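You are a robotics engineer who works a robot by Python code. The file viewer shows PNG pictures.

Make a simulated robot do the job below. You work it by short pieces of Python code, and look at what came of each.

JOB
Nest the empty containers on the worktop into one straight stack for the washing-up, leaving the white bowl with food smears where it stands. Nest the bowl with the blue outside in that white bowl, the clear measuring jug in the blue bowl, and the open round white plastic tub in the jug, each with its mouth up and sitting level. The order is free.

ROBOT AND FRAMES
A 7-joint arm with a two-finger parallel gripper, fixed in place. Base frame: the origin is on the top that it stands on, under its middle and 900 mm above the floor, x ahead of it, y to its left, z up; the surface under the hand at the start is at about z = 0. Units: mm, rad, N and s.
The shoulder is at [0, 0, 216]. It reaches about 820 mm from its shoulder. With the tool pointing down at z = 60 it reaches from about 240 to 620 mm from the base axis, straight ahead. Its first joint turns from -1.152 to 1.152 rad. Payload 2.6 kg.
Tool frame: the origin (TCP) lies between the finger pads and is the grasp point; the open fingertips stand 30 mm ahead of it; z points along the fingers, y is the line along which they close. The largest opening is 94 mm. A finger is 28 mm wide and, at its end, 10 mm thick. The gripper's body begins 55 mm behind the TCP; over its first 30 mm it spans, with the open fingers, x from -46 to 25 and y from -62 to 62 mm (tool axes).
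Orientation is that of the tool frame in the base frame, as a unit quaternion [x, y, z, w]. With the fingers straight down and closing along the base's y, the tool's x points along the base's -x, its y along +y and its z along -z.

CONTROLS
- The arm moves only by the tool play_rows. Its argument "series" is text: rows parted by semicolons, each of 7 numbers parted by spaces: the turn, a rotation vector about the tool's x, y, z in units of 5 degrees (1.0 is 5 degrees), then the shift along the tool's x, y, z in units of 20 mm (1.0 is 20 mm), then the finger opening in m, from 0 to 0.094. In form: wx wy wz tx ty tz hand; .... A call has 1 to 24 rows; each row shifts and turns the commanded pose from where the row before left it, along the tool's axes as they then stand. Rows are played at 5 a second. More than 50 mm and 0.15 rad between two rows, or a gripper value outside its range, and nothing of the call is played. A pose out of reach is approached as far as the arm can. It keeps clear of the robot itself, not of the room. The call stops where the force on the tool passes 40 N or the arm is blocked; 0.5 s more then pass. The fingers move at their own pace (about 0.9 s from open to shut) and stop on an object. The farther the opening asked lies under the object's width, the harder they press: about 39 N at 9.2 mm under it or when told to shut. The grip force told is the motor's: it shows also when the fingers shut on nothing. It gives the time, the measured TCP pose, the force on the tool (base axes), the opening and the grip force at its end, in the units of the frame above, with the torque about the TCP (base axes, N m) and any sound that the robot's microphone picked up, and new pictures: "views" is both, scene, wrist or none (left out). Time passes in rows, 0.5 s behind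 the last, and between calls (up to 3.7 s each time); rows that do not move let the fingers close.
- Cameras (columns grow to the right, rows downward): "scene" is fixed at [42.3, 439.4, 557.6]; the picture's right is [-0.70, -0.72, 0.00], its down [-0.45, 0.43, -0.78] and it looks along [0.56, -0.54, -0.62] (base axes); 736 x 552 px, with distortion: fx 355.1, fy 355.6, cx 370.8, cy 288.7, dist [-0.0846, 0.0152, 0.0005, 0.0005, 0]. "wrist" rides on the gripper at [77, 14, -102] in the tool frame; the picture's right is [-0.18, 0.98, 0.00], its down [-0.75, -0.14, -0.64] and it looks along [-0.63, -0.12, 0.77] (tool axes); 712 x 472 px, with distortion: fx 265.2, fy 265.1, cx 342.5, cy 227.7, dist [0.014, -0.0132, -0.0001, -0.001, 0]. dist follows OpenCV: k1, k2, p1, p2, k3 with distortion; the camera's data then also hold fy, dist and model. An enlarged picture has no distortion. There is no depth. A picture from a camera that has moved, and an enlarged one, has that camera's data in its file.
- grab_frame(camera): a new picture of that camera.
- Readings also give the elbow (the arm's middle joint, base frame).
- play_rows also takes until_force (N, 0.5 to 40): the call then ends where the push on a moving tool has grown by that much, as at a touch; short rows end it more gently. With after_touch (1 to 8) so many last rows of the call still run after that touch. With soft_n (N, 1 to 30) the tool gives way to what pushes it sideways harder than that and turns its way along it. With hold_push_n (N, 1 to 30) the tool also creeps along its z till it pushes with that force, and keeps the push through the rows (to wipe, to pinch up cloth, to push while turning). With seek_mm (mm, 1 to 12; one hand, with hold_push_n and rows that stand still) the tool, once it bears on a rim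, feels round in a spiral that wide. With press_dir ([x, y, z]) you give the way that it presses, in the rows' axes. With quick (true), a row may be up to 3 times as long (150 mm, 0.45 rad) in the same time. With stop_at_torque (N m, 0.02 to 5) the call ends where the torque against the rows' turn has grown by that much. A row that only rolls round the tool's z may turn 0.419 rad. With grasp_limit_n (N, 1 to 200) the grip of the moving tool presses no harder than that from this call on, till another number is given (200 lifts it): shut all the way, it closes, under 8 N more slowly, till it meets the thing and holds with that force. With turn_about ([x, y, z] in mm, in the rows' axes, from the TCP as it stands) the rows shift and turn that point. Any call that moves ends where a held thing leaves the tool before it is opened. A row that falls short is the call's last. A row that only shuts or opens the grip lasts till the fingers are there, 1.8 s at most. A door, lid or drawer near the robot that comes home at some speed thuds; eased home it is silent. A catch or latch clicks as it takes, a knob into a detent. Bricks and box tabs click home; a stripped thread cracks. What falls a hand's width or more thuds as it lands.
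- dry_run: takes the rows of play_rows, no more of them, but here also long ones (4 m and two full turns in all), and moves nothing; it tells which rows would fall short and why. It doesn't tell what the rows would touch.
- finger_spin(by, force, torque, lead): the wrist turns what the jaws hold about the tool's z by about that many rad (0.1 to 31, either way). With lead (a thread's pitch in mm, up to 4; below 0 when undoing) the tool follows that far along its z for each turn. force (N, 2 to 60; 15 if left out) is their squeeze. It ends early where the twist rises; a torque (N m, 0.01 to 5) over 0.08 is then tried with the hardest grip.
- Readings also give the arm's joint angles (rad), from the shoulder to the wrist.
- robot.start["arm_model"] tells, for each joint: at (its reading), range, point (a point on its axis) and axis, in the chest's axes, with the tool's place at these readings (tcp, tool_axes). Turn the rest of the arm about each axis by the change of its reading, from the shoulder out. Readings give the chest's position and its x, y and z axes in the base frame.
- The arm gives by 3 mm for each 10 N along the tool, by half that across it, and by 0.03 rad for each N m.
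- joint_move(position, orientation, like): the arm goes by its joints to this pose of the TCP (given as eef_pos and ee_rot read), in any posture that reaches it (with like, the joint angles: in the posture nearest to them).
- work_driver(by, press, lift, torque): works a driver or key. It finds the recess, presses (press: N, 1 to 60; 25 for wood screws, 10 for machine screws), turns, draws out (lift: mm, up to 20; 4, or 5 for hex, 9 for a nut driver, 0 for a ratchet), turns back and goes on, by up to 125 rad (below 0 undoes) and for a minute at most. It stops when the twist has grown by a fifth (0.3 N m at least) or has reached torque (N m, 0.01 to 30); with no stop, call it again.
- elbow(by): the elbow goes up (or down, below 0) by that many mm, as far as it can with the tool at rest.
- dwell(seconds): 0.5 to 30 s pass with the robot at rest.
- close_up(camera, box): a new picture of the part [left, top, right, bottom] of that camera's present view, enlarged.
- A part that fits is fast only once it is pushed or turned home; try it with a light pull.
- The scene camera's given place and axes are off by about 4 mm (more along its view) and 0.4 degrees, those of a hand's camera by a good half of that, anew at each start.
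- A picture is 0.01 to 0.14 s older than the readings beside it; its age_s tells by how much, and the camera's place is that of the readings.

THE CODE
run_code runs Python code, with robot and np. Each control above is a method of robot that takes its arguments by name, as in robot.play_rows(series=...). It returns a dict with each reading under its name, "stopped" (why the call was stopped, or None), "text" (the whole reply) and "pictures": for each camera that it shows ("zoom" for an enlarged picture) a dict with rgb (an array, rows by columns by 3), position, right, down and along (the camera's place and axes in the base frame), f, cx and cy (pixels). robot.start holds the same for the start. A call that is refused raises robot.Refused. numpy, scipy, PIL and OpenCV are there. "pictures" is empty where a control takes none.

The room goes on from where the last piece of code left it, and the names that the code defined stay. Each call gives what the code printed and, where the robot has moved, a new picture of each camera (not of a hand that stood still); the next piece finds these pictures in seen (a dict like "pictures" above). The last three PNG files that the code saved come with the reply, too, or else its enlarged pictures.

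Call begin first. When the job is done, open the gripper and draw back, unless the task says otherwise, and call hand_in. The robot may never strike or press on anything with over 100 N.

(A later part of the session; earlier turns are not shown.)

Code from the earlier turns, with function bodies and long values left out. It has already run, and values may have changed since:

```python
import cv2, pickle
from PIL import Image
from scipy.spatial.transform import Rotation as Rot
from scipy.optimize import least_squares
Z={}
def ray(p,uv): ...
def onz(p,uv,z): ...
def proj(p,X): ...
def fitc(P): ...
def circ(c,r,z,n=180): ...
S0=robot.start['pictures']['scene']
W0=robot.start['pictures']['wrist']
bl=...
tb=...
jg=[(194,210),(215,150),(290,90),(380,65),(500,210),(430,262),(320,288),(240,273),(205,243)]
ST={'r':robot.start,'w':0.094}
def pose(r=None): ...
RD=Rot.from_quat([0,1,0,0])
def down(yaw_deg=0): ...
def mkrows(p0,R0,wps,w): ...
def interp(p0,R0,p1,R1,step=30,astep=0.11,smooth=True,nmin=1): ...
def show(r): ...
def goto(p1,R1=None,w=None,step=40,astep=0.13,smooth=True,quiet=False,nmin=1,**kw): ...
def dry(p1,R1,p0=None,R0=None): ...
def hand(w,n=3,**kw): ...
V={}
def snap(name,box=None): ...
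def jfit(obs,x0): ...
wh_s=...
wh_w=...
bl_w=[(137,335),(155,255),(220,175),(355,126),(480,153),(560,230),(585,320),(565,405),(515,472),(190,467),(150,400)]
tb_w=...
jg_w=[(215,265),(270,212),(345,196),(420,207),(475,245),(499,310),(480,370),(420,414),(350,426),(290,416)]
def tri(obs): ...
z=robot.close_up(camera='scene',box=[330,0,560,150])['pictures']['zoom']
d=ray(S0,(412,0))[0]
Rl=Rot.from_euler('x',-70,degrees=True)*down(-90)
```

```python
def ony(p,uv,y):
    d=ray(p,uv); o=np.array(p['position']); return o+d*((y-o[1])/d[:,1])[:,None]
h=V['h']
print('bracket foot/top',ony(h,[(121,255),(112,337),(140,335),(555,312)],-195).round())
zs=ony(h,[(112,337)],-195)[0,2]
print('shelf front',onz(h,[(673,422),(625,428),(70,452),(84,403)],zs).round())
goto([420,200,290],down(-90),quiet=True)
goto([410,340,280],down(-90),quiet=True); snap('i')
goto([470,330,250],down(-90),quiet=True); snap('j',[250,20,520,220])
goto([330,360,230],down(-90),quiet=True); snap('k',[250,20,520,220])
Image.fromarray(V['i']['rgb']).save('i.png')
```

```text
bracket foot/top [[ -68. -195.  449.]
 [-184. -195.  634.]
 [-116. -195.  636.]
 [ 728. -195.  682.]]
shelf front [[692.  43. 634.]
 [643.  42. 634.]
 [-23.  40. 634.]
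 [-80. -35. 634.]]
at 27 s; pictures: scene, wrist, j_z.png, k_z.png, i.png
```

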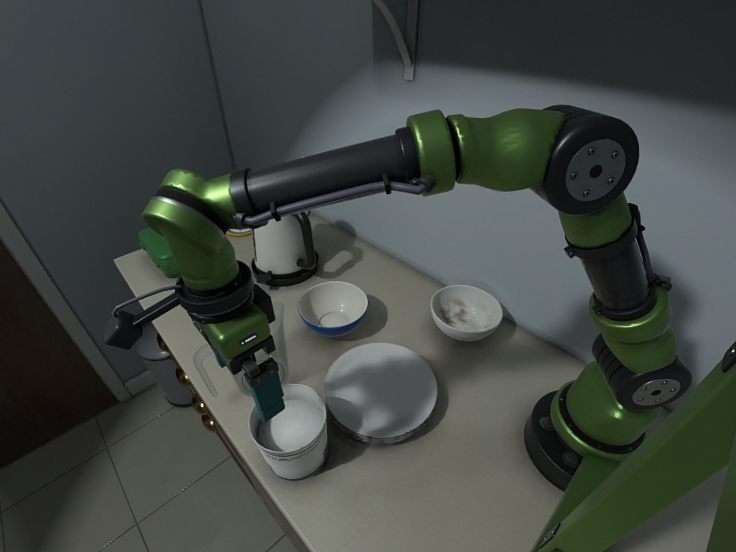

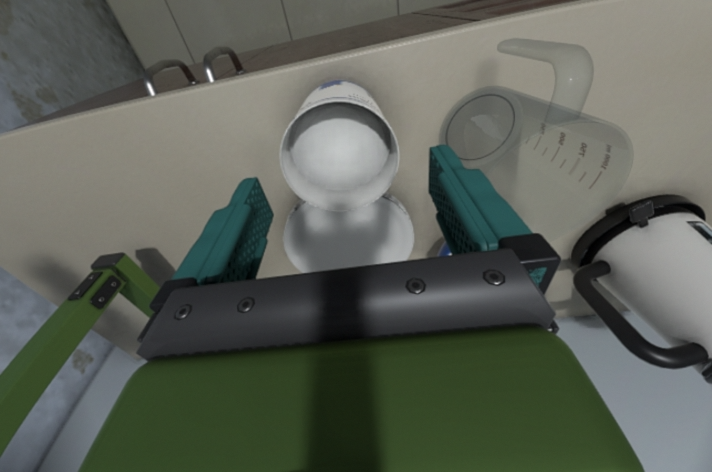

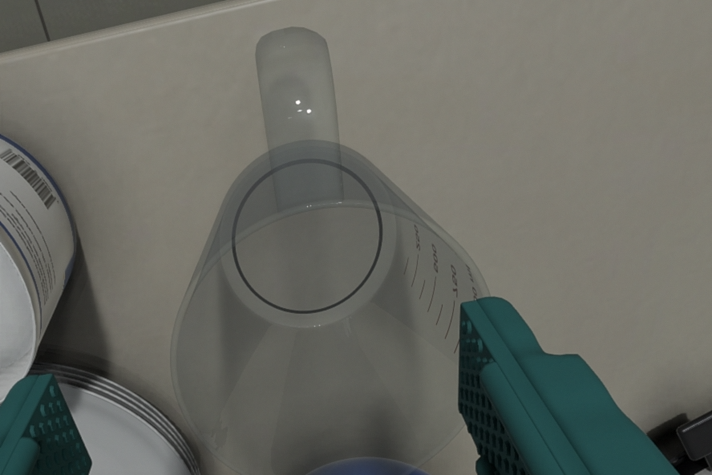

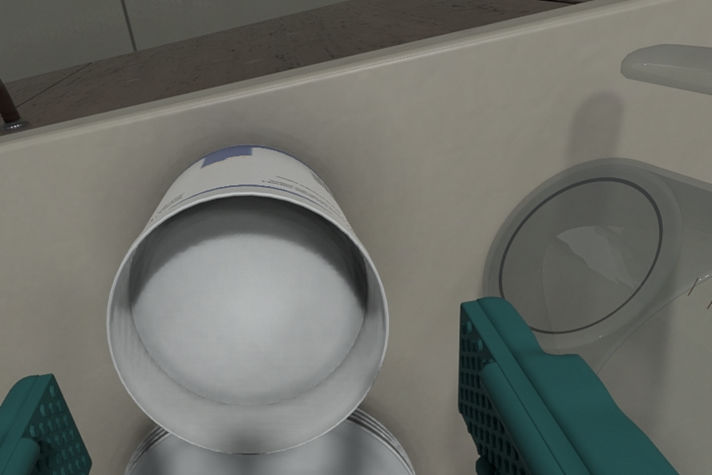

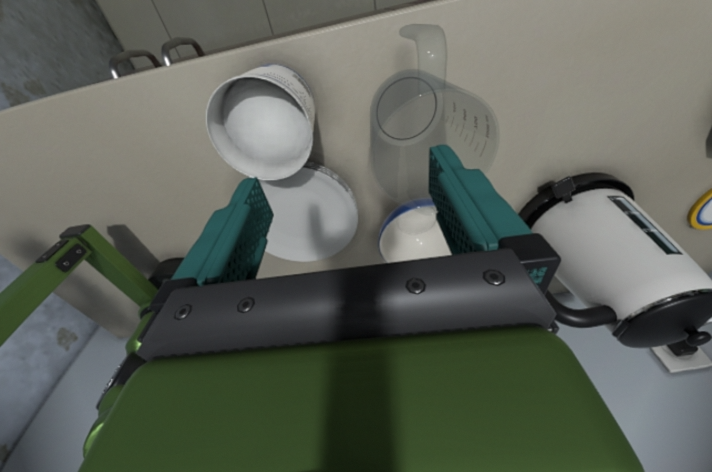

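```python
from scipy.ndimage import map_coordinates, gaussian_filter
def chan(p,mode):
    im=p['rgb'].astype(float)
    if mode=='blue': return gaussian_filter(im[...,2]-im[...,0],0.8)
    return gaussian_filter(im.mean(2),0.9)
def ell_from(uv):
    (x,y),(a,b),t=cv2.fitEllipse(np.array(uv,np.float32)); t=np.radians(t)
    s=np.linspace(0,2*np.pi,72,endpoint=False)
    M=np.array([[np.cos(t),-np.sin(t)],[np.sin(t),np.cos(t)]])
    P=(M@np.array([a/2*np.cos(s),b/2*np.sin(s)])).T+[x,y]
    N=(M@np.array([np.cos(s)/a,np.sin(s)/b])).T; N/=np.linalg.norm(N,axis=1,keepdims=True)
    return P,N
def refine(p,uv,mode,rng=(-4,4),maxd=70,thr=2):
    P,N=ell_from(uv); I=chan(p,mode); H,W=I.shape; out=[]
    uv=np.array(uv,float)
    ts=np.arange(rng[0]-4,rng[1]+4.01,0.25)
    for q,n in zip(P,N):
        if not(6<q[0]<W-6 and 6<q[1]<H-6) or np.min(np.linalg.norm(uv-q,axis=1))>maxd: continue
        tg=np.array([-n[1],n[0]])
        v=np.mean([map_coordinates(I,[q[1]+ts*n[1]+k*tg[1],q[0]+ts*n[0]+k*tg[0]],order=1,mode='nearest') for k in(-2,0,2)],0)
        if mode=='dark': s=np.minimum(v[:-24],v[24:])-v[12:-12]; tt=ts[12:-12]
        elif mode=='bright': s=v[12:-12]-np.maximum(v[:-24],v[24:]); tt=ts[12:-12]
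        elif mode=='blue': s=v[8:]-v[:-8]; tt=ts[4:-4]
        else: s=np.abs(v[8:]-v[:-8]); tt=ts[4:-4]
        m=(tt>=rng[0])&(tt<=rng[1]); s=s[m]; tt=tt[m]; i=np.argmax(s)
        if s[i]>thr and 0<i<len(s)-1: out.append(q+tt[i]*n)
    return np.array(out)
ring_s=[(338,430),(360,378),(410,345),(465,337),(515,355),(531,390),(515,435),(400,490),(355,470)]
OB=[]
def add(c,p,uv,mode,**k):
    q=refine(p,uv,mode,**k) if mode else np.array(uv,float); OB.append((c,p,q)); print(c,len(q),end='; ')
add('ring',Z['jug'],ring_s,'dark',maxd=35)
add('ring',V['a_z'],[(270,152),(290,105),(345,84),(398,104),(417,150),(397,198),(343,219),(290,199)],'dark')
add('ring',V['j_z'],[(233,237),(255,182),(308,160),(360,181),(382,234),(362,288),(306,312),(255,291)],'dark')
add('ring',V['k_z'],[(499,290),(520,232),(570,190),(615,179),(652,195),(662,225),(645,275),(600,318),(550,333)],'dark',maxd=30)
add('tub',Z['tub'],tb,'bright',rng=(-6,3))
add('tub',V['b2_z'],tb_w,'bright',rng=(-6,3))
add('tub',V['k_z'],[(107,325),(122,268),(165,217),(250,193),(320,210),(368,258),(389,325),(375,380),(330,430),(250,454),(180,438),(128,392)],'bright',rng=(-6,3))
add('blue',Z['blue'],bl,'blue',rng=(-12,3))
add('blue',V['d_z'],bl_w,'blue',rng=(-12,3))
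add('blue',V['g'],[(362,175),(378,132),(428,109),(470,122),(480,150),(410,214),(378,203)],'blue',rng=(-4,2),maxd=20)
add('blue',V['f'],[(456,110),(470,55),(520,2),(622,30),(610,85),(560,138),(500,158),(466,143)],'blue',rng=(-4,2),maxd=25)
add('blue',W0,[(339,135),(392,80),(446,125),(385,183),(355,97),(430,93),(355,171)],'blue',rng=(-4,2),maxd=20)
add('white',Z['white'],wh_s,None); add('white',V['e_z'],wh_w,None)
add('white',V['f'],[(226,175),(240,140),(283,124),(325,138),(348,182),(335,217),(295,232)],None)
add('jug',Z['jug'],jg,None); add('jug',V['a_z'],jg_w,None)
add('jug',V['j_z'],[(171,360),(185,300),(220,252),(275,214),(335,201),(400,212),(450,245),(487,292),(185,420)],None)
def isscene(p): return np.linalg.norm(np.array(p['position'])-S0['position'])<1
def corr(p,cs,cw):
    c=cs if isscene(p) else cw
    M=np.c_[p['right'],p['down'],p['along']]; M2=M@Rot.from_rotvec(c[3:6]).as_matrix()
    q=dict(p); q['position']=np.array(p['position'])+M@c[:3]; q['right'],q['down'],q['along']=M2.T
    return q
names=['ring','tub','blue','white','jug']
x0=np.r_[np.zeros(12),[486,293,40,6],[321,331,54,108],[502,101,73,68],[298,-90,75,67],[488,292,59,148]]
def resid(x,det=False):
    out=[x[:3]/[3,3,5],x[3:6]/0.005,x[6:9]/2,x[9:12]/0.003]
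    for c,p,q in OB:
        k=x[12+4*names.index(c):][:4]; P=onz(corr(p,x[:6],x[6:12]),q,k[3])
        e=np.linalg.norm(P[:,:2]-k[:2],axis=1)-k[2]
        if det: print(c,isscene(p),round(e.mean(),2),round(e.std(),2))
        out.append(e/0.4*min(1,np.sqrt(8/len(e))))
    return np.concatenate(out)
s=least_squares(resid,x0,loss='soft_l1'); print(); resid(s.x,True)
CS,CW=s.x[:6],s.x[6:12]; print(CS[:3].round(1),np.degrees(CS[3:]).round(2),CW[:3].round(1),np.degrees(CW[3:]).round(2))
for i,n in enumerate(names): print(n,s.x[12+4*i:][:4].round(1))
```

```text
ring 64; ring 72; ring 72; ring 60; tub 66; tub 65; tub 66; blue 70; blue 53; blue 53; blue 46; blue 53; white 14; white 12; white 7; jug 9; jug 10; jug 9; 
ring True -0.21 0.22
ring False 0.05 0.42
ring False -0.05 0.19
ring False 0.32 0.81
tub True -0.0 0.24
tub False -0.21 0.44
tub False 0.22 0.24
blue True 0.5 0.32
blue False 0.25 1.05
blue False -0.38 0.87
blue False -0.04 0.46
blue False -0.59 1.08
white True -0.59 1.17
white False 0.03 0.4
white False 0.68 1.17
jug True -0.02 0.4
jug False 0.29 0.9
jug False 0.09 0.6
[ 2.9 -2.5  1.2] [-0.39  0.17 -0.1 ] [-3.  -1.2 -0.8] [-0.06  0.15 -0.04]
ring [489.7 289.   40.3  -2. ]
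tub [319.3 328.9  54.1 105.5]
blue [498.6  98.9  72.3  66. ]
white [295.6 -92.6  74.9  65.2]
jug [489.3 288.8  59.3 143.6]
at 27 s; pictures: none, as the robot has not moved
```

```python
def toolcam(p,r=None):
    P,R=pose(r); q=dict(p); q['position']=R.inv().apply(np.array(p['position'])-P)
    for k in('right','down','along'): q[k]=R.inv().apply(p[k])
    return q
def draw(p,curves,name,gain=1.0,th=1):
    im=np.ascontiguousarray(np.clip(p['rgb'].astype(float)*gain,0,255).astype(np.uint8))
    cols=[(255,0,0),(0,255,0),(255,255,0),(0,255,255),(255,0,255),(255,128,0)]
    for i,c in enumerate(curves):
        uv=proj(p,c); cv2.polylines(im,[np.round(uv*16).astype(np.int32)],False,cols[i%6],th,cv2.LINE_AA,4)
    Image.fromarray(im).save(name)
def fingerbox(w,s):
    y0=s*w/2; y1=s*(w/2+10)
    return np.array([[14,y0,-45],[14,y0,30],[-14,y0,30],[-14,y0,-45],[-14,y0,30],[-14,y1,30],[14,y1,30],[14,y0,30],[14,y1,30],[14,y1,-45]])
r=robot.close_up(camera='wrist',box=[410,135,575,290]); zr=toolcam(r['pictures']['zoom'],r)
r=robot.close_up(camera='wrist',box=[130,165,295,320]); zl=toolcam(r['pictures']['zoom'],r)
print(zr['position'],zr['along'])
draw(zr,[fingerbox(94,1)],'fr.png',1.8); draw(zl,[fingerbox(94,-1)],'fl.png',1.8)
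```

```text
Traceback (most recent call last):
  File "code12", line 15, in <module>
    r=robot.close_up(camera='wrist',box=[410,135,575,290]); zr=toolcam(r['pictures']['zoom'],r)
                                                               ~~~~~~~^^^^^^^^^^^^^^^^^^^^^^^^^
  File "code12", line 3, in toolcam
    P,R=pose(r); q=dict(p); q['position']=R.inv().apply(np.array(p['position'])-P)
        ~~~~^^^
  File "code4", line 4, in pose
    r=r or ST['r']; return np.array(r['eef_pos'],float), Rot.from_quat(r['ee_rot'])
                                    ~^^^^^^^^^^^
KeyError: 'eef_pos'
at 27 s; pictures: 051_zoom.png
```

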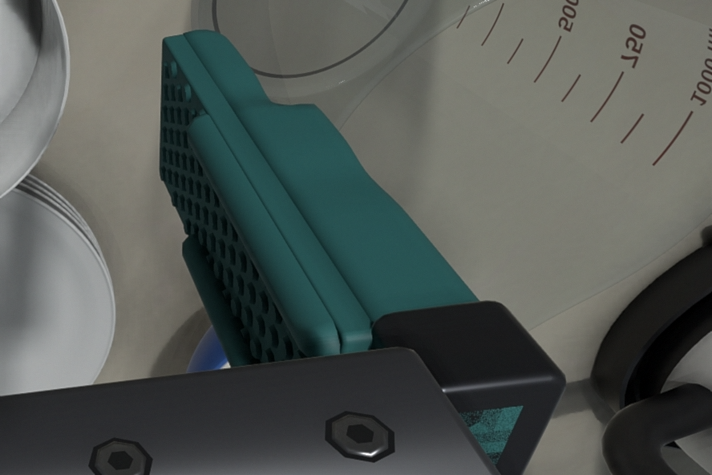

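```python
r=robot.close_up(camera='wrist',box=[410,135,575,290]); zr=toolcam(r['pictures']['zoom'])
r=robot.close_up(camera='wrist',box=[130,165,295,320]); zl=toolcam(r['pictures']['zoom'])
print(zr['position'],zr['along'])
draw(zr,[fingerbox(94,1)],'fr.png',1.8); draw(zl,[fingerbox(94,-1)],'fl.png',1.8)
def onx(p,uv,x):
    d=ray(p,uv); o=np.array(p['position']); return o+d*((x-o[0])/d[:,0])[:,None]
print(onx(zr,[(164,39),(185,33),(215,30),(232,45),(272,103),(315,105),(360,165),(385,195),(478,302),(498,302),(566,378),(190,122),(205,114)],13).round(1))
```

```text
[  75.7387521    15.00974222 -103.34350037] [-0.63147816 -0.11687813  0.76659685]
[[ 13.   48.7  26.4]
 [ 13.   52.3  27.3]
 [ 13.   57.   26.5]
 [ 13.   57.8  20.2]
 [ 13.   57.3   0.8]
 [ 13.   62.2  -1.5]
 [ 13.   61.7 -17. ]
 [ 13.   61.7 -23.6]
 [ 13.   62.1 -42.7]
 [ 13.   63.8 -43.1]
 [ 13.   64.  -53.3]
 [ 13.   45.6  -0.8]
 [ 13.   48.1   0.7]]
at 27 s; pictures: fr.png, fl.png
```

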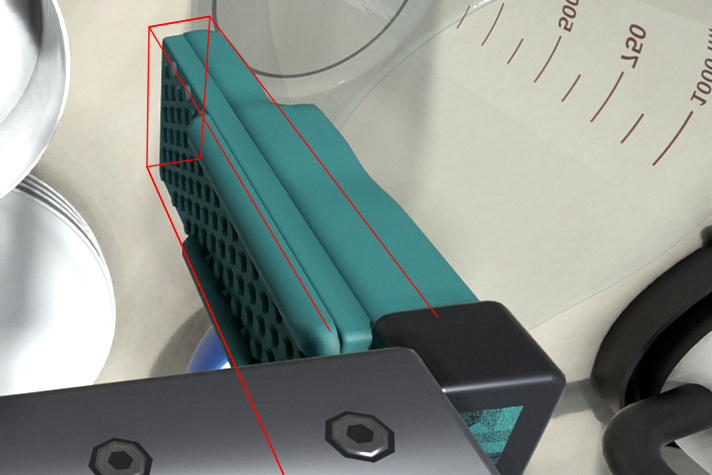

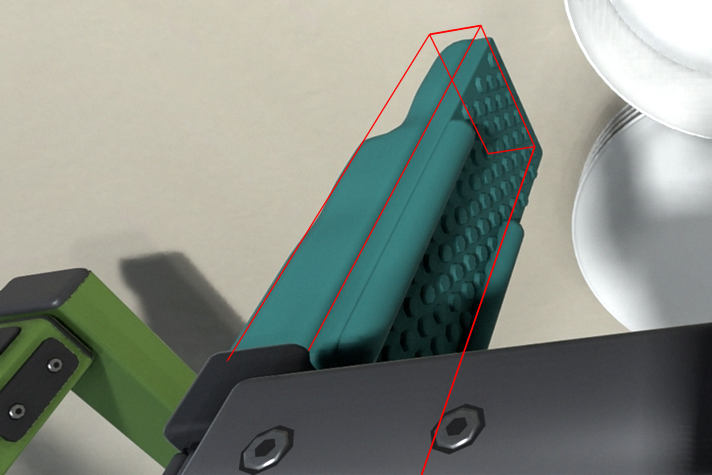

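```python
def C(p): return corr(p,CS,CW)
def prof(p,uv,c):
    # silhouette points of a body of revolution -> (r,z) at the ray's closest approach to the axis (exact for upright walls)
    o=np.array(p['position']); out=[]
    for d in ray(p,uv):
        t=((np.array(c)-o[:2])@d[:2])/(d[:2]@d[:2]); X=o+t*d
        out.append((np.linalg.norm(X[:2]-c),X[2]))
    return np.round(out,1).tolist()
cj=np.array([489.5,288.9]); ct=np.array([319.3,328.9]); cb=np.array([498.6,98.9]); cw=np.array([295.6,-92.6])
def body(c,rz): return [circ(c,r,z) for r,z in rz]
draw(C(Z['jug']),body(cj,[(59.3,143.6),(48,0),(49,6),(53.5,72)]),'o1.png',1.6)
draw(C(Z['tub']),body(ct,[(54.6,105),(47.5,0),(50.5,70),(53,90)]),'o2.png',1.3)
draw(C(V['a_z']),body(cj,[(59.3,143.6),(48,0),(49,6),(53.5,72)]),'o3.png',1.6)
for i in range(3):
    r=robot.grab_frame(camera='wrist'); print(r.keys(), r['pictures']['wrist']['position'])
r=robot.dwell(seconds=0.5); show(r); ST['r']=r
print(toolcam(robot.grab_frame(camera='wrist')['pictures']['wrist'])['position'])
```

```text
dict_keys(['stopped', 'text', 'taken', 'pictures']) [344.4 437.4 332.4]
dict_keys(['stopped', 'text', 'taken', 'pictures']) [344.4 437.4 332.4]
dict_keys(['stopped', 'text', 'taken', 'pictures']) [344.4 437.4 332.4]
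{'t': 27.9, 'eef_pos': [329.7, 361.1, 229.1], 'ee_rot': [0.709, 0.705, 0.0, 0.002], 'force': [-0.7, -0.3, -0.5], 'ft_torque': [-0.01, -0.01, 0.01], 'width': 94.0, 'gripper_force': 0.1, 'stopped': None}
    mean force: [0.45, -0.09, -0.23] | joint angles: [-0.738, 0.534, 0.147, 1.258, -0.562, 1.616, 1.974] | elbow: [131.6, 126.2, 471.2]
[  76.99112943   14.15317622 -102.37784718]
at 28 s; pictures: scene, wrist, o1.png, o2.png, o3.png
```

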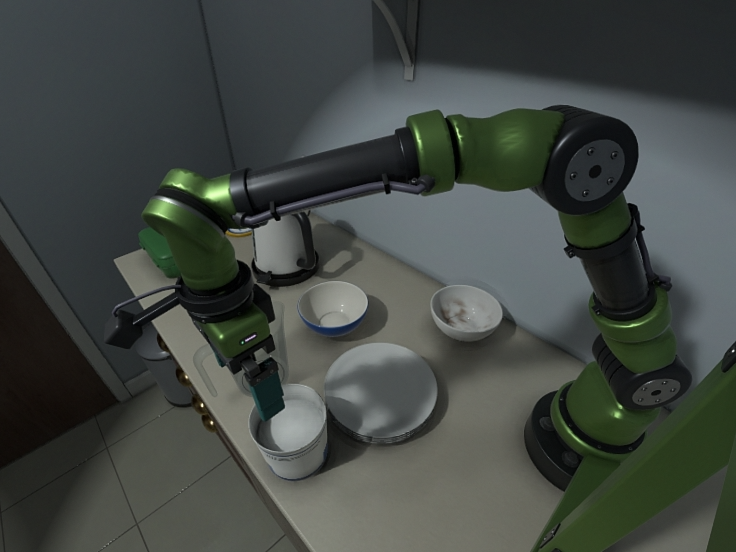

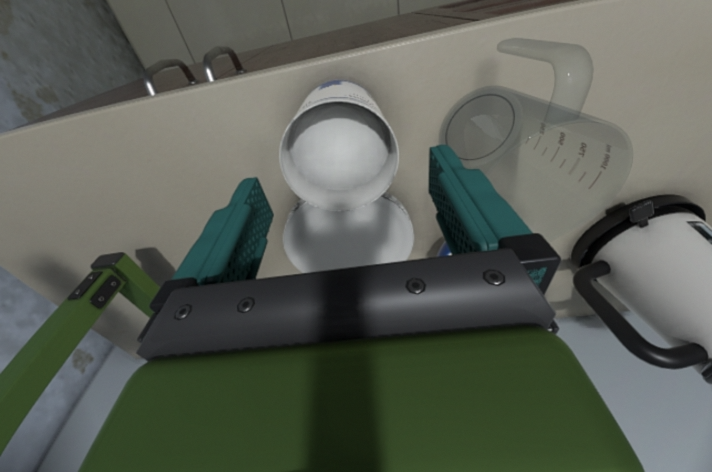

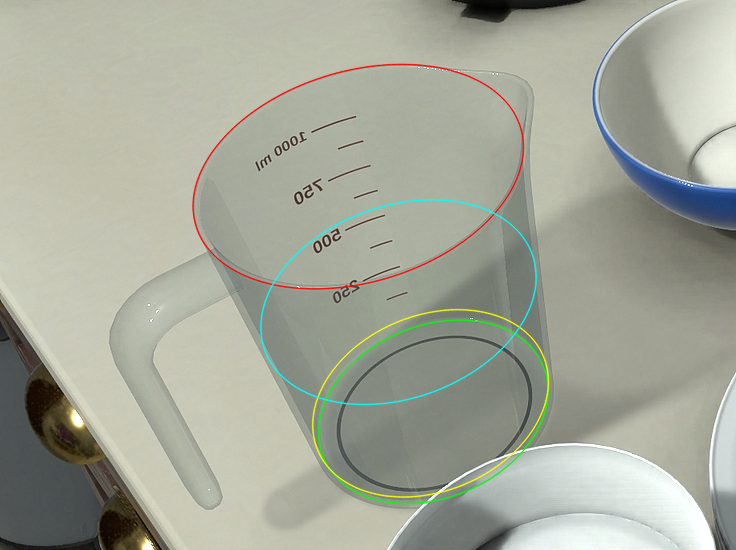

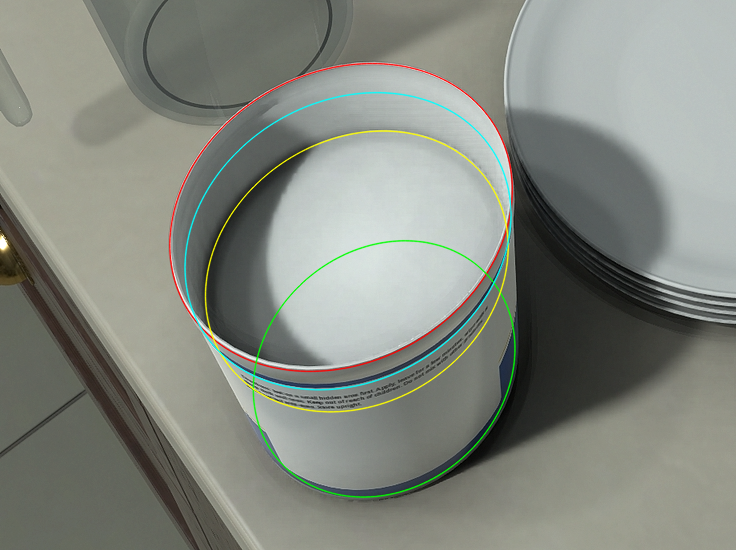

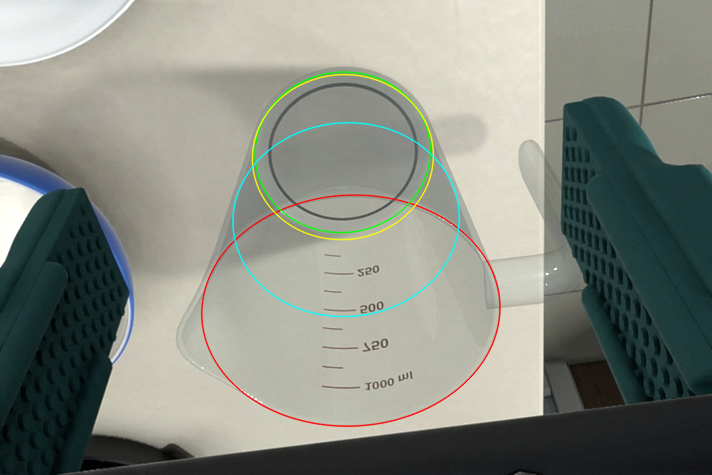

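```python
p=C(Z['blue'])
sil=np.array([(95,275),(103,315),(125,358),(160,405),(200,440),(250,467),(300,483),(350,488),(400,483),(450,466),(500,440),(550,395),(585,345),(605,295)],float)
im=p['rgb'].astype(int); m=((im[...,2]-im[...,0])>14).astype(np.uint8); m[520:]=0; m[:70]=0
n,l,st,_=cv2.connectedComponentsWithStats(m); k=1+np.argmax(st[1:,4]); pts=np.argwhere(l==k)[:,::-1]
hull=cv2.convexHull(pts.astype(np.int32))[:,0,:].astype(float); low=hull[hull[:,1]>270]
for z in range(65,0,-5):
    P=onz(p,low,z); print(z, np.round(np.linalg.norm(P[:,:2]-cb,axis=1).min(),1),end=' | ')
print()
p=C(Z['white']); lw=[(100,240),(108,285),(130,335),(170,395),(220,440),(290,470),(370,482),(450,470),(520,440),(580,392),(612,342)]
for z in range(65,0,-5):
    P=onz(p,lw,z); print(z, np.round(np.linalg.norm(P[:,:2]-cw,axis=1).min(),1),end=' | ')
print()
print('white floor',jfit([(C(Z['white']),[(215,340),(245,310),(305,298),(370,314),(420,350),(440,395)]),(C(V['e_z']),[(321,250),(340,198),(392,176),(450,199),(474,255),(455,310),(400,333),(345,310)])],[300,-92,35,8]))
print('blue floor',jfit([(C(Z['blue']),[(254,380),(290,332),(370,308),(440,322),(480,370)]),(C(V['d_z']),[(266,290),(290,228),(355,201),(420,225),(444,285),(420,342),(355,369),(290,343)])],[500,100,35,8]))
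draw(C(Z['blue']),body(cb,[(74.3,65),(70.5,65),(69,45),(58,22),(35,0)]),'o1.png',1.3)
draw(C(Z['white']),body(cw,[(75,65),(70.5,65),(69,45),(58,22),(35,0)]),'o2.png',1.5)
```

```text
65 74.2 | 60 73.3 | 55 72.2 | 50 71.0 | 45 69.4 | 40 67.4 | 35 64.8 | 30 61.1 | 25 56.6 | 20 52.0 | 15 47.3 | 10 42.7 | 5 38.1 | 
65 74.9 | 60 73.6 | 55 72.7 | 50 71.5 | 45 69.9 | 40 67.2 | 35 64.8 | 30 62.6 | 25 59.1 | 20 55.3 | 15 50.4 | 10 45.5 | 5 40.6 | 
white floor (array([296. , -92.8,  34.7,   5.9]), 0.32)
blue floor (array([500.5,  99.5,  34.7,   6.3]), 0.71)
at 28 s; pictures: o1.png, o2.png
```

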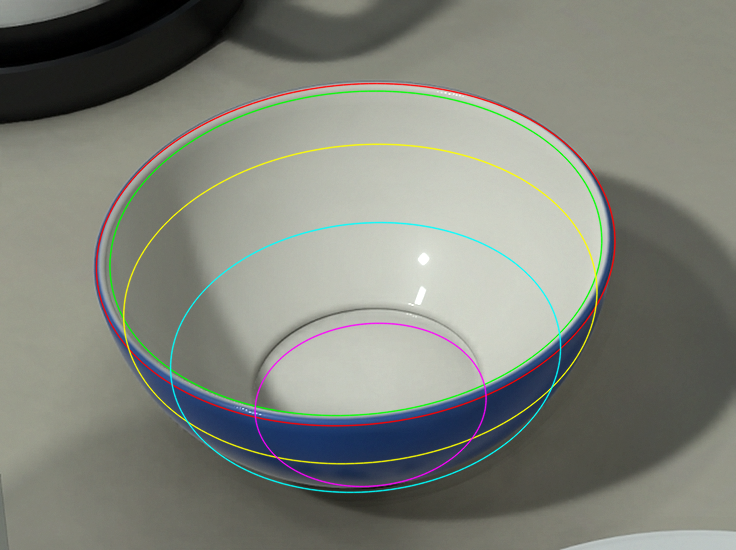

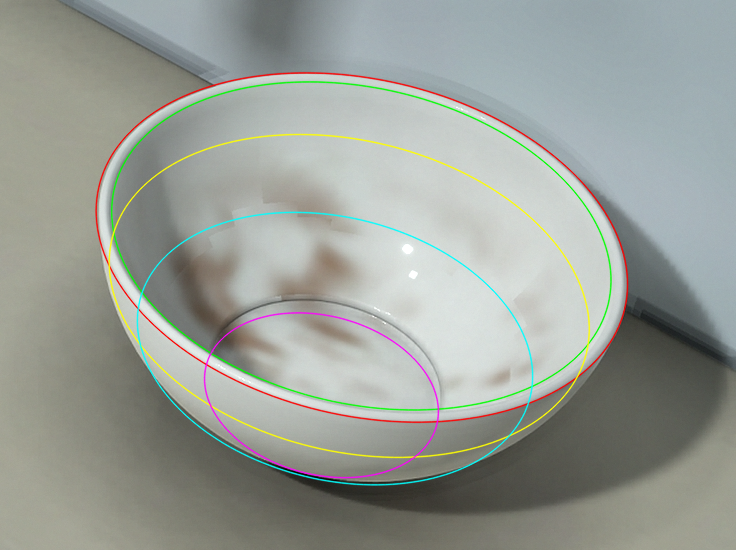

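```python
ST['est']=None
def pose(r=None):
    if r is None and ST.get('est') is not None: return ST['est'][0].copy(),ST['est'][1]
    r=r or ST['r']; return np.array(r['eef_pos'],float), Rot.from_quat(r['ee_rot'])
def upd(r,p1,R1,g=0.25):
    ST['r']=r; pm,Rm=pose(r)
    if r['stopped'] or np.linalg.norm(pm-p1)>4: ST['est']=(pm,Rm)
    else: ST['est']=(p1+g*(pm-p1), R1*Rot.from_rotvec(g*(R1.inv()*Rm).as_rotvec()))
def goto(p1,R1=None,w=None,step=40,astep=0.13,smooth=True,quiet=False,nmin=1,**kw):
    p0,R0=pose(); R1=R0 if R1 is None else R1; p1=np.array(p1,float)
    if w is not None: ST['w']=w
    rows=mkrows(p0,R0,interp(p0,R0,p1,R1,step,astep,smooth,nmin),ST['w'])
    for i in range(0,len(rows),24):
        r=robot.play_rows(series='; '.join(rows[i:i+24]),**kw)
        if r['stopped']: break
    upd(r,p1,R1)
    if not quiet or r['stopped']: print('aim',p1.round(1),'rot err',np.degrees((pose(r)[1]*R1.inv()).as_rotvec()).round(2)); show(r)
    return r
def hand(w,n=3,**kw):
    ST['w']=w; p,R=pose()
    r=robot.play_rows(series='; '.join([f'0 0 0 0 0 0 {w:.4f}']*n),**kw); upd(r,p,R); show(r); return r
def rimgrip(c,r,ztop,az,tilt,depth):
    # object lies on the tool's -y side; az = azimuth of the grip point about the object's axis
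    R=Rot.from_euler('z',az-90,degrees=True)*Rot.from_euler('x',-tilt,degrees=True)*RD
    u=np.array([np.cos(np.radians(az)),np.sin(np.radians(az)),0])
    rim=np.array([c[0],c[1],ztop])+r*u
    return rim-(30-depth)*R.apply([0,0,1]),R
cb=np.array([499.5,99.3])
Pb,Rb=rimgrip(cb,72.2,67.5,180,13,16); print(Pb,Rb.as_matrix().round(2))
Pw,Rw=rimgrip(cw,72.2,67.5+17,90,13,16); print(Pw,Rw.as_matrix().round(2))
goto([380,220,280],down(0),quiet=True)
print(dry(Pb,Rb)); print(dry(Pw,Rw))
goto(Pb+[0,0,110],Rb,w=0.030,quiet=True)
goto(Pb-35*Rb.apply([0,0,1]),Rb)
z=robot.close_up(camera='scene',box=[280,230,420,350])['pictures']['zoom']
```

```text
[424.15068524  99.3         81.14118091] [[-0.   -0.97  0.22]
 [-1.    0.   -0.  ]
 [ 0.   -0.22 -0.97]]
[295.6        -17.25068524  98.14118091] [[-1.    0.    0.  ]
 [ 0.    0.97 -0.22]
 [-0.   -0.22 -0.97]]
every row is in reach
every row is in reach
aim [416.3  99.3 115.2] rot err [-0.17  0.01  0.06]
{'t': 37.3, 'eef_pos': [416.6, 100.1, 116.1], 'ee_rot': [0.703, -0.702, 0.081, -0.079], 'force': [-0.1, -0.2, 0.2], 'ft_torque': [0.01, -0.03, 0.0], 'width': 30.3, 'gripper_force': 0.1, 'stopped': None}
    joint angles: [0.112, 0.393, 0.447, 1.936, -0.585, 0.771, -1.203] | elbow: [142.6, -3.5, 492.0] | joints allow a turn about the tool's z of: [5.061, -2.094]
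at 37 s; pictures: scene, wrist, 065_zoom.png
```

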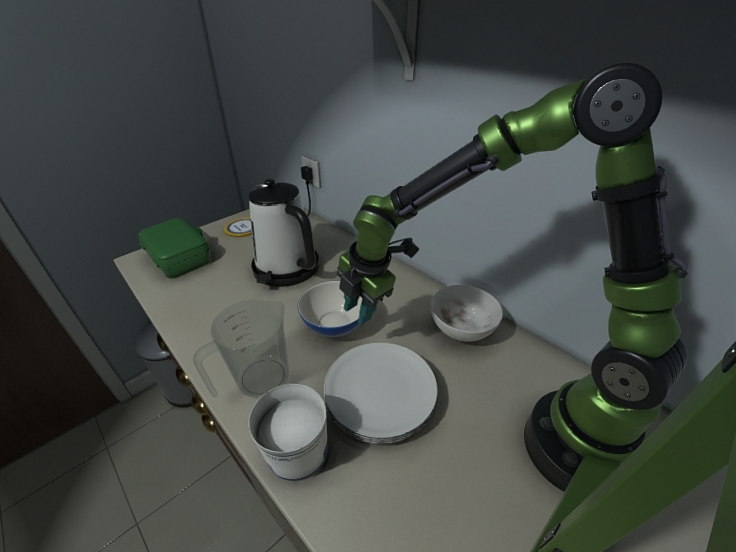

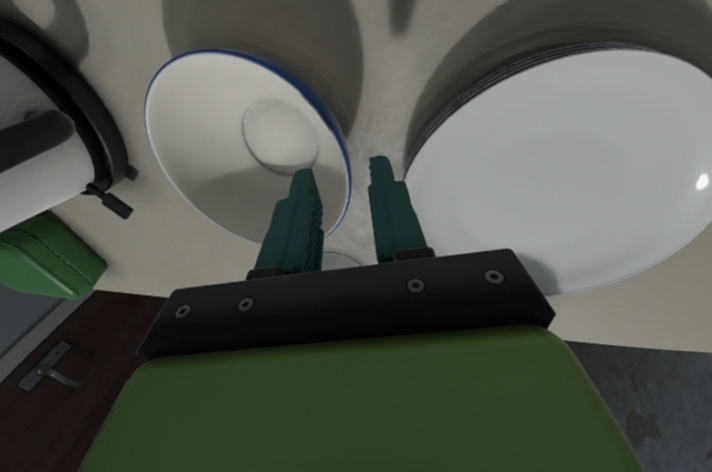

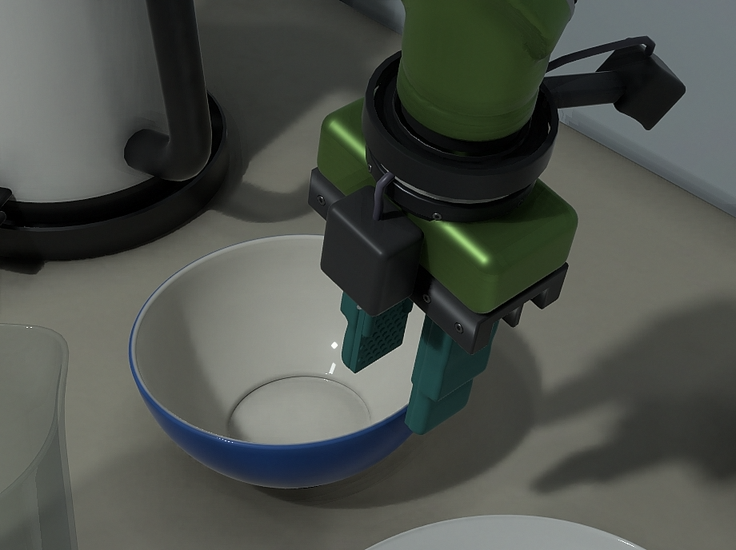

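```python
def T(X,P=None,R=None):
    if P is None: P,R=pose()
    return R.apply(X)+P
def cu(cam,box): return robot.close_up(camera=cam,box=box)['pictures']['zoom']
w=cu('wrist',[135,30,450,280]); V['l_z']=w
draw(C(w),[circ(cb,74.5,66),T(fingerbox(30,1)),T(fingerbox(30,-1))],'o1.png',1.3)
draw(C(z),[circ(cb,74.5,66),T(fingerbox(30,1)),T(fingerbox(30,-1))],'o2.png',1.5)
W=seen['wrist']
print(jfit([(C(S0),[(324,388),(380,343),(438,387),(385,437),(340,358),(423,360),(340,421)]),(C(W),[(404,185),(450,110),(530,62),(610,48),(690,68),(640,272),(700,230)])],[303,160,100,35]))
```

```text
(array([299.8, 157.2,  99.7,  34. ]), 1.82)
at 37 s; pictures: o1.png, o2.png
```

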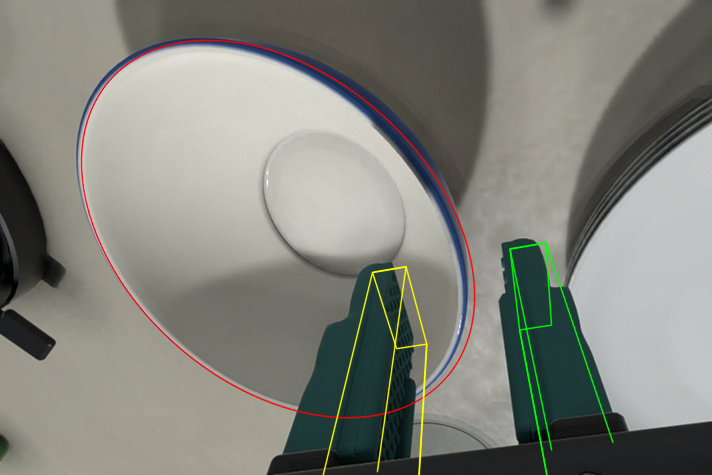

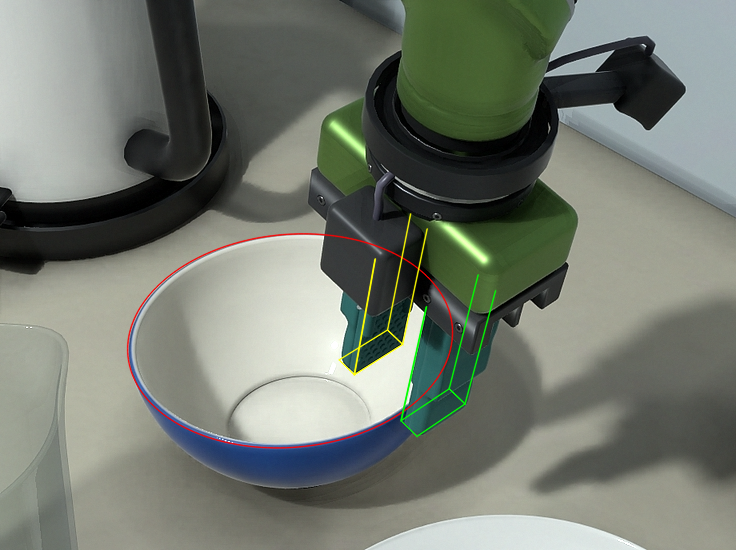

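```python
goto(Pb,Rb,step=12,until_force=4)
r=robot.dwell(seconds=1.0); show(r)
hand(0.012,n=2)
w=cu('wrist',[230,90,450,280])
hand(0.0,n=4,grasp_limit_n=12)
z=cu('scene',[280,250,400,350])
```

```text
aim [424.2  99.3  81.1] rot err [-0.17  0.01  0.06]
{'t': 39.2, 'eef_pos': [424.9, 99.3, 82.0], 'ee_rot': [0.703, -0.702, 0.081, -0.079], 'force': [0.0, -0.1, -0.4], 'ft_torque': [0.0, -0.01, -0.01], 'width': 30.3, 'gripper_force': 0.0, 'stopped': None}
    joint angles: [0.073, 0.483, 0.4, 1.934, -0.628, 0.675, -1.119] | elbow: [167.3, -1.6, 482.1] | joints allow a turn about the tool's z of: [5.236, -2.094]
{'t': 40.2, 'eef_pos': [424.9, 99.4, 82.2], 'ee_rot': [-0.702, 0.703, -0.08, 0.079], 'force': [-1.0, -0.5, 0.3], 'ft_torque': [0.01, -0.02, -0.01], 'width': 30.3, 'gripper_force': 0.1, 'stopped': None}
    mean force: [0.11, -0.04, 0.02] | joint angles: [0.073, 0.483, 0.4, 1.934, -0.628, 0.675, -1.119] | elbow: [169.1, 1.7, 479.8]
{'t': 41.1, 'eef_pos': [424.9, 99.4, 82.2], 'ee_rot': [0.703, -0.703, 0.08, -0.079], 'force': [-0.8, 0.0, -0.4], 'ft_torque': [0.04, -0.01, 0.0], 'width': 12.4, 'gripper_force': 0.0, 'stopped': None}
    mean force: [-0.3, 0.0, 0.1] | joint angles: [0.073, 0.483, 0.4, 1.934, -0.628, 0.675, -1.119] | elbow: [169.1, 1.7, 479.8] | joints allow a turn about the tool's z of: [5.236, -2.094]
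{'t': 42.5, 'eef_pos': [426.1, 98.7, 80.9], 'ee_rot': [-0.702, 0.702, -0.084, 0.082], 'force': [0.1, 0.9, 1.1], 'ft_torque': [-0.04, -0.31, 0.01], 'width': 6.4, 'gripper_force': 17.5, 'stopped': None}
    mean force: [0.07, 0.39, 0.75] | joint angles: [0.072, 0.48, 0.398, 1.939, -0.63, 0.665, -1.112] | elbow: [163.8, -2.1, 479.0] | joints allow a turn about the tool's z of: [5.236, -2.094]
at 43 s; pictures: scene, wrist, 071_zoom.png, 073_zoom.png
```

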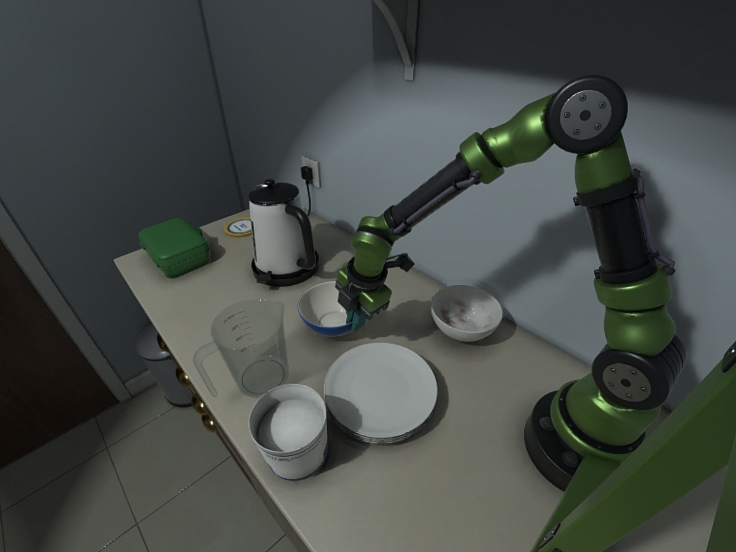

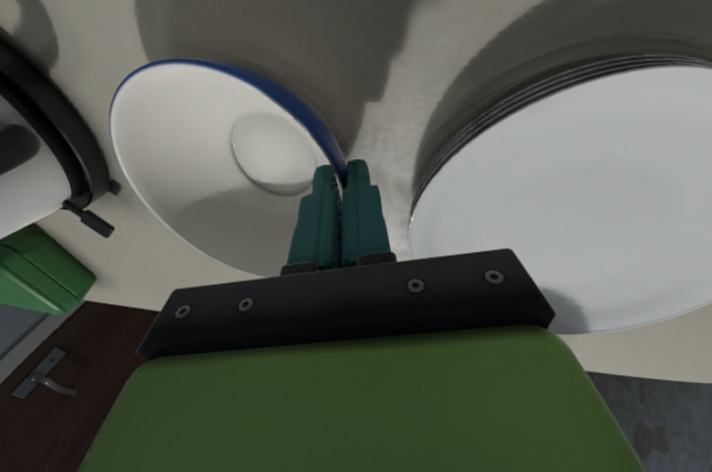

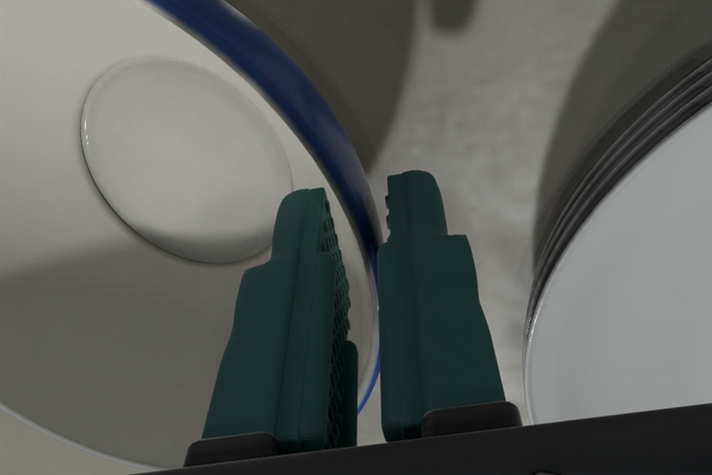

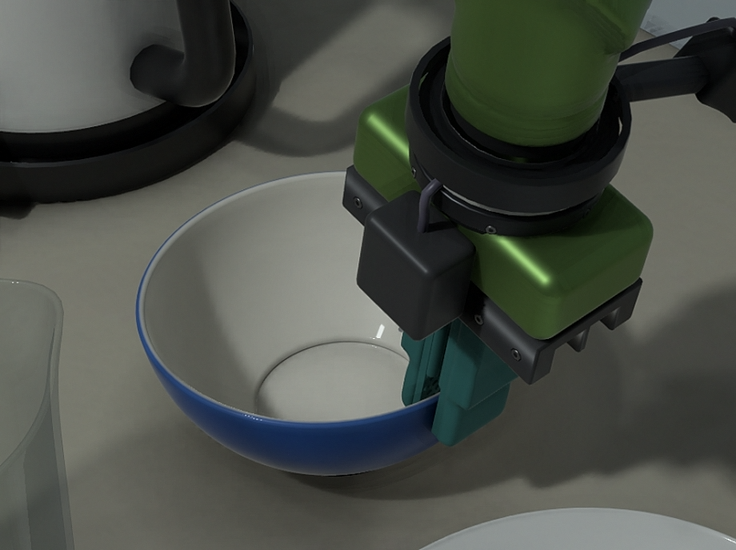

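```python
hand(0.0,n=2,grasp_limit_n=40)
P,R=pose()
goto(P+[0,0,40],R,step=10)
r=robot.dwell(seconds=1.5); show(r)
w=cu('wrist',[90,20,400,290]); z=cu('scene',[280,240,400,340])
```

```text
{'t': 43.0, 'eef_pos': [426.1, 98.7, 80.9], 'ee_rot': [-0.702, 0.702, -0.084, 0.082], 'force': [1.5, -0.6, 1.2], 'ft_torque': [0.0, -0.27, 0.03], 'width': 6.4, 'gripper_force': 18.1, 'stopped': None}
    mean force: [0.37, 0.82, 1.48] | joint angles: [0.072, 0.48, 0.398, 1.939, -0.63, 0.665, -1.11] | elbow: [163.8, -2.1, 479.0] | joints allow a turn about the tool's z of: [5.236, -2.094]
aim [425.2  99.1 121.3] rot err [ 0.35  0.61 -0.05]
{'t': 44.7, 'eef_pos': [426.4, 98.4, 121.7], 'ee_rot': [-0.702, 0.703, -0.076, 0.079], 'force': [-1.1, -0.6, -2.6], 'ft_torque': [0.01, 0.21, 0.0], 'width': 5.3, 'gripper_force': 39.1, 'stopped': None}
    joint angles: [0.122, 0.405, 0.452, 1.897, -0.576, 0.805, -1.237] | elbow: [147.2, -3.5, 494.1] | joints allow a turn about the tool's z of: [5.061, -2.094]
{'t': 46.2, 'eef_pos': [426.3, 98.5, 121.6], 'ee_rot': [-0.702, 0.703, -0.076, 0.079], 'force': [-0.3, -0.9, -3.8], 'ft_torque': [0.02, 0.18, -0.02], 'width': 5.3, 'gripper_force': 38.9, 'stopped': None}
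    mean force: [0.07, 0.0, -3.15] | joint angles: [0.12, 0.405, 0.452, 1.897, -0.576, 0.805, -1.236] | elbow: [147.2, -3.5, 494.1]
at 46 s; pictures: scene, wrist, 078_zoom.png, 079_zoom.png
```

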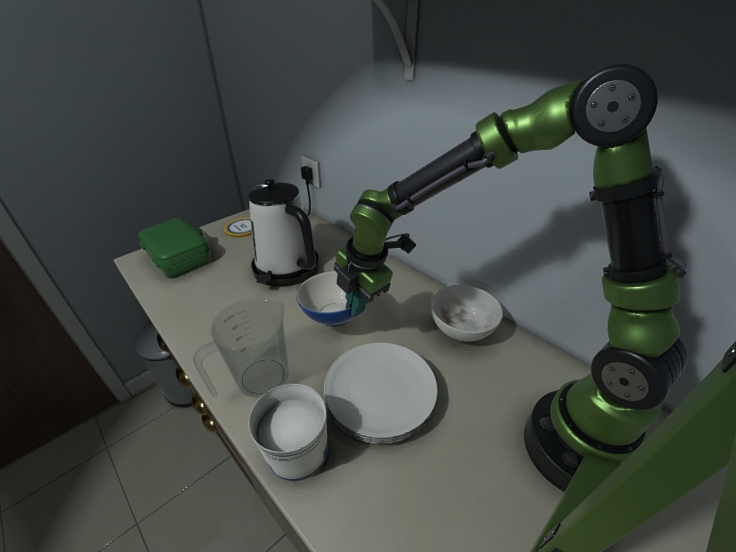

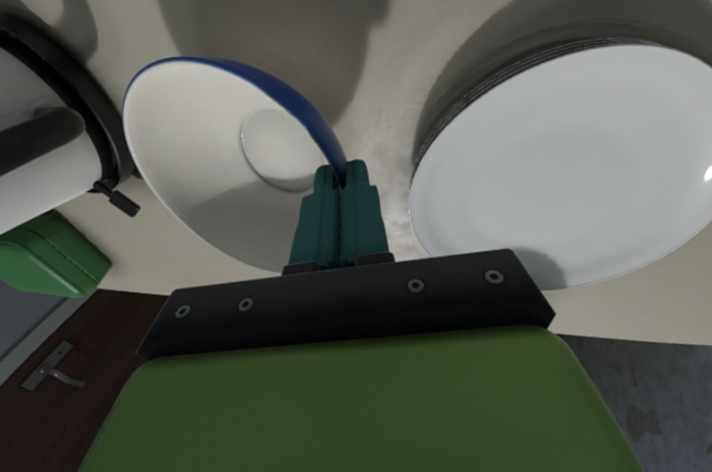

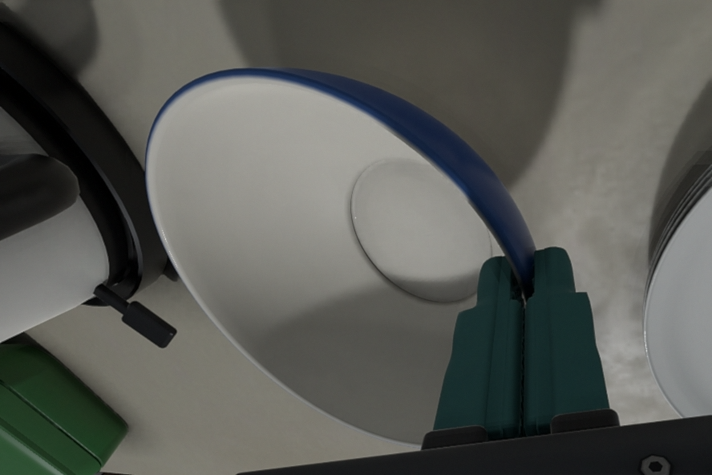

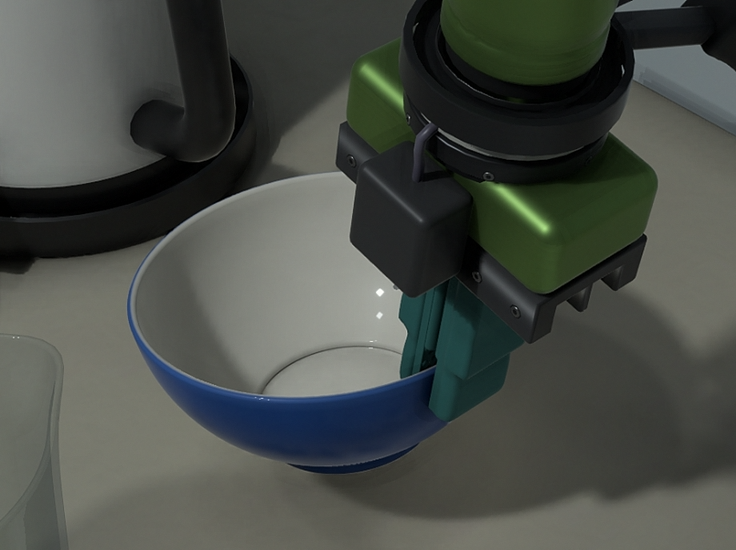

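```python
Hb_w,Hb_s=w,z
add('blue',V['l_z'],[(77,160),(100,85),(150,47),(205,42),(300,68),(400,150),(455,240),(468,310),(445,378),(290,408),(200,355),(120,275)],'blue',rng=(-10,4))
# fingertip constraints in the wrist camera (nominal tool-frame camera)
def nomcam(p):
    q=dict(p); q['position']=np.array([77,14,-102.]); a=np.array([-0.6304,-0.1192,0.767]); rt=np.array([-0.1847,0.9828,0.0009]); q['along']=a; q['right']=rt; q['down']=np.array([-0.7539,-0.1412,-0.6416]); return q
FC=[(nomcam(zr),(164,39),47),(nomcam(zl),(492,38),-47),(nomcam(zr),(161,178),47),(nomcam(zl),(542,152),-47)]
def resid2(x):
    out=[resid(x[:32],False)]
    for i,(p,uv,y) in enumerate(FC):
        q=corr(p,x[:6],x[6:12]); X=np.array([x[32]*(1 if i<2 else -1),y+np.sign(y)*x[34],x[33]])
        d=ray(q,uv)[0]; out.append(np.cross(X-q['position'],d)/0.3)
    out.append([(x[32]-13)/1,(x[33]-29.5)/1,x[34]/1,(x[15]-2)/1.0])
    return np.concatenate(out)
s2=least_squares(resid2,np.r_[s.x,13,29.5,0],loss='soft_l1'); print(); resid(s2.x[:32],True)
CS,CW=s2.x[:6],s2.x[6:12]; print(CS[:3].round(1),np.degrees(CS[3:]).round(2),CW[:3].round(1),np.degrees(CW[3:]).round(2),s2.x[32:].round(1))
for i,n in enumerate(names): print(n,s2.x[12+4*i:][:4].round(1))
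def nrm(a,b): n=np.array([np.tan(a),np.tan(b),1]); return n/np.linalg.norm(n)
def fit3(obs,c0,r,free_r=False):
    def res(x):
        n=nrm(x[3],x[4]); out=[]
        for p,uv in obs:
            d=ray(p,uv); o=np.array(p['position']); P=o+d*(((x[:3]-o)@n)/(d@n))[:,None]
            out+=list((np.linalg.norm(P-x[:3],axis=1)-(x[5] if free_r else r))*np.abs(d@n)**0.5)
        return np.array(out)
    s=least_squares(res,np.r_[c0,0,0,r] if free_r else np.r_[c0,0,0],loss='soft_l1',f_scale=0.5)
    print('centre',s.x[:3].round(1),'axis lean x,y deg',np.degrees(s.x[3:5]).round(2),'r',s.x[5:].round(1),'rms',s.fun.std().round(2))
    return s.x[:3],nrm(*s.x[3:5])
def circ3(c,n,r,m=180):
    a=np.cross(n,[0,1,0]); a/=np.linalg.norm(a); b=np.cross(n,a); t=np.linspace(0,2*np.pi,m)
    return c+r*(np.outer(np.cos(t),a)+np.outer(np.sin(t),b))
uw=[(148,170),(158,118),(195,83),(250,74),(320,91),(400,137),(460,195),(170,255),(230,345),(320,410),(400,441)]
us=[(131,300),(150,255),(200,210),(270,182),(335,174),(145,342),(200,384),(280,398),(360,390),(420,372)]
cH,nH=fit3([(C(Hb_w),uw),(C(Hb_s),us)],[498,99,98],72.8)
fit3([(C(Hb_w),uw)],[498,99,98],72.8); fit3([(C(Hb_s),us)],[498,99,98],72.8)
draw(C(Hb_w),[circ3(cH,nH,72.8)],'o1.png',1.3); draw(C(Hb_s),[circ3(cH,nH,72.8)],'o2.png',1.3)
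```

```text
blue 64; 
ring True -0.19 0.15
ring False 0.08 0.44
ring False -0.02 0.2
ring False 0.19 0.65
tub True 0.01 0.2
tub False -0.19 0.65
tub False 0.18 0.52
blue True 0.5 0.34
blue False 0.32 1.28
blue False -0.39 1.08
blue False -0.23 0.55
blue False -0.61 1.0
white True -0.56 1.14
white False -0.01 0.37
white False 0.63 1.14
jug True -0.02 0.45
jug False 0.48 0.93
jug False -0.16 0.48
blue False 0.17 0.62
[ 1.1 -6.5 -1.3] [-0.39  0.29 -0.14] [-1.1  2.4 -4.3] [-0.02 -0.11 -0.12] [13.8 26.4  0.6]
ring [489.8 288.8  40.2   3.1]
tub [319.7 329.1  53.9 111. ]
blue [499.   98.7  72.3  70.9]
white [295.8 -92.1  74.9  70.6]
jug [489.7 288.9  59.2 148.3]
centre [500.6  97.9 103.4] axis lean x,y deg [ 5.33 -0.57] r [] rms 0.55
centre [501.6  97.7 102.8] axis lean x,y deg [ 5.54 -1.2 ] r [] rms 0.55
centre [519.3  86.9  85.3] axis lean x,y deg [3.76 0.14] r [] rms 0.35
at 46 s; pictures: o1.png, o2.png
```

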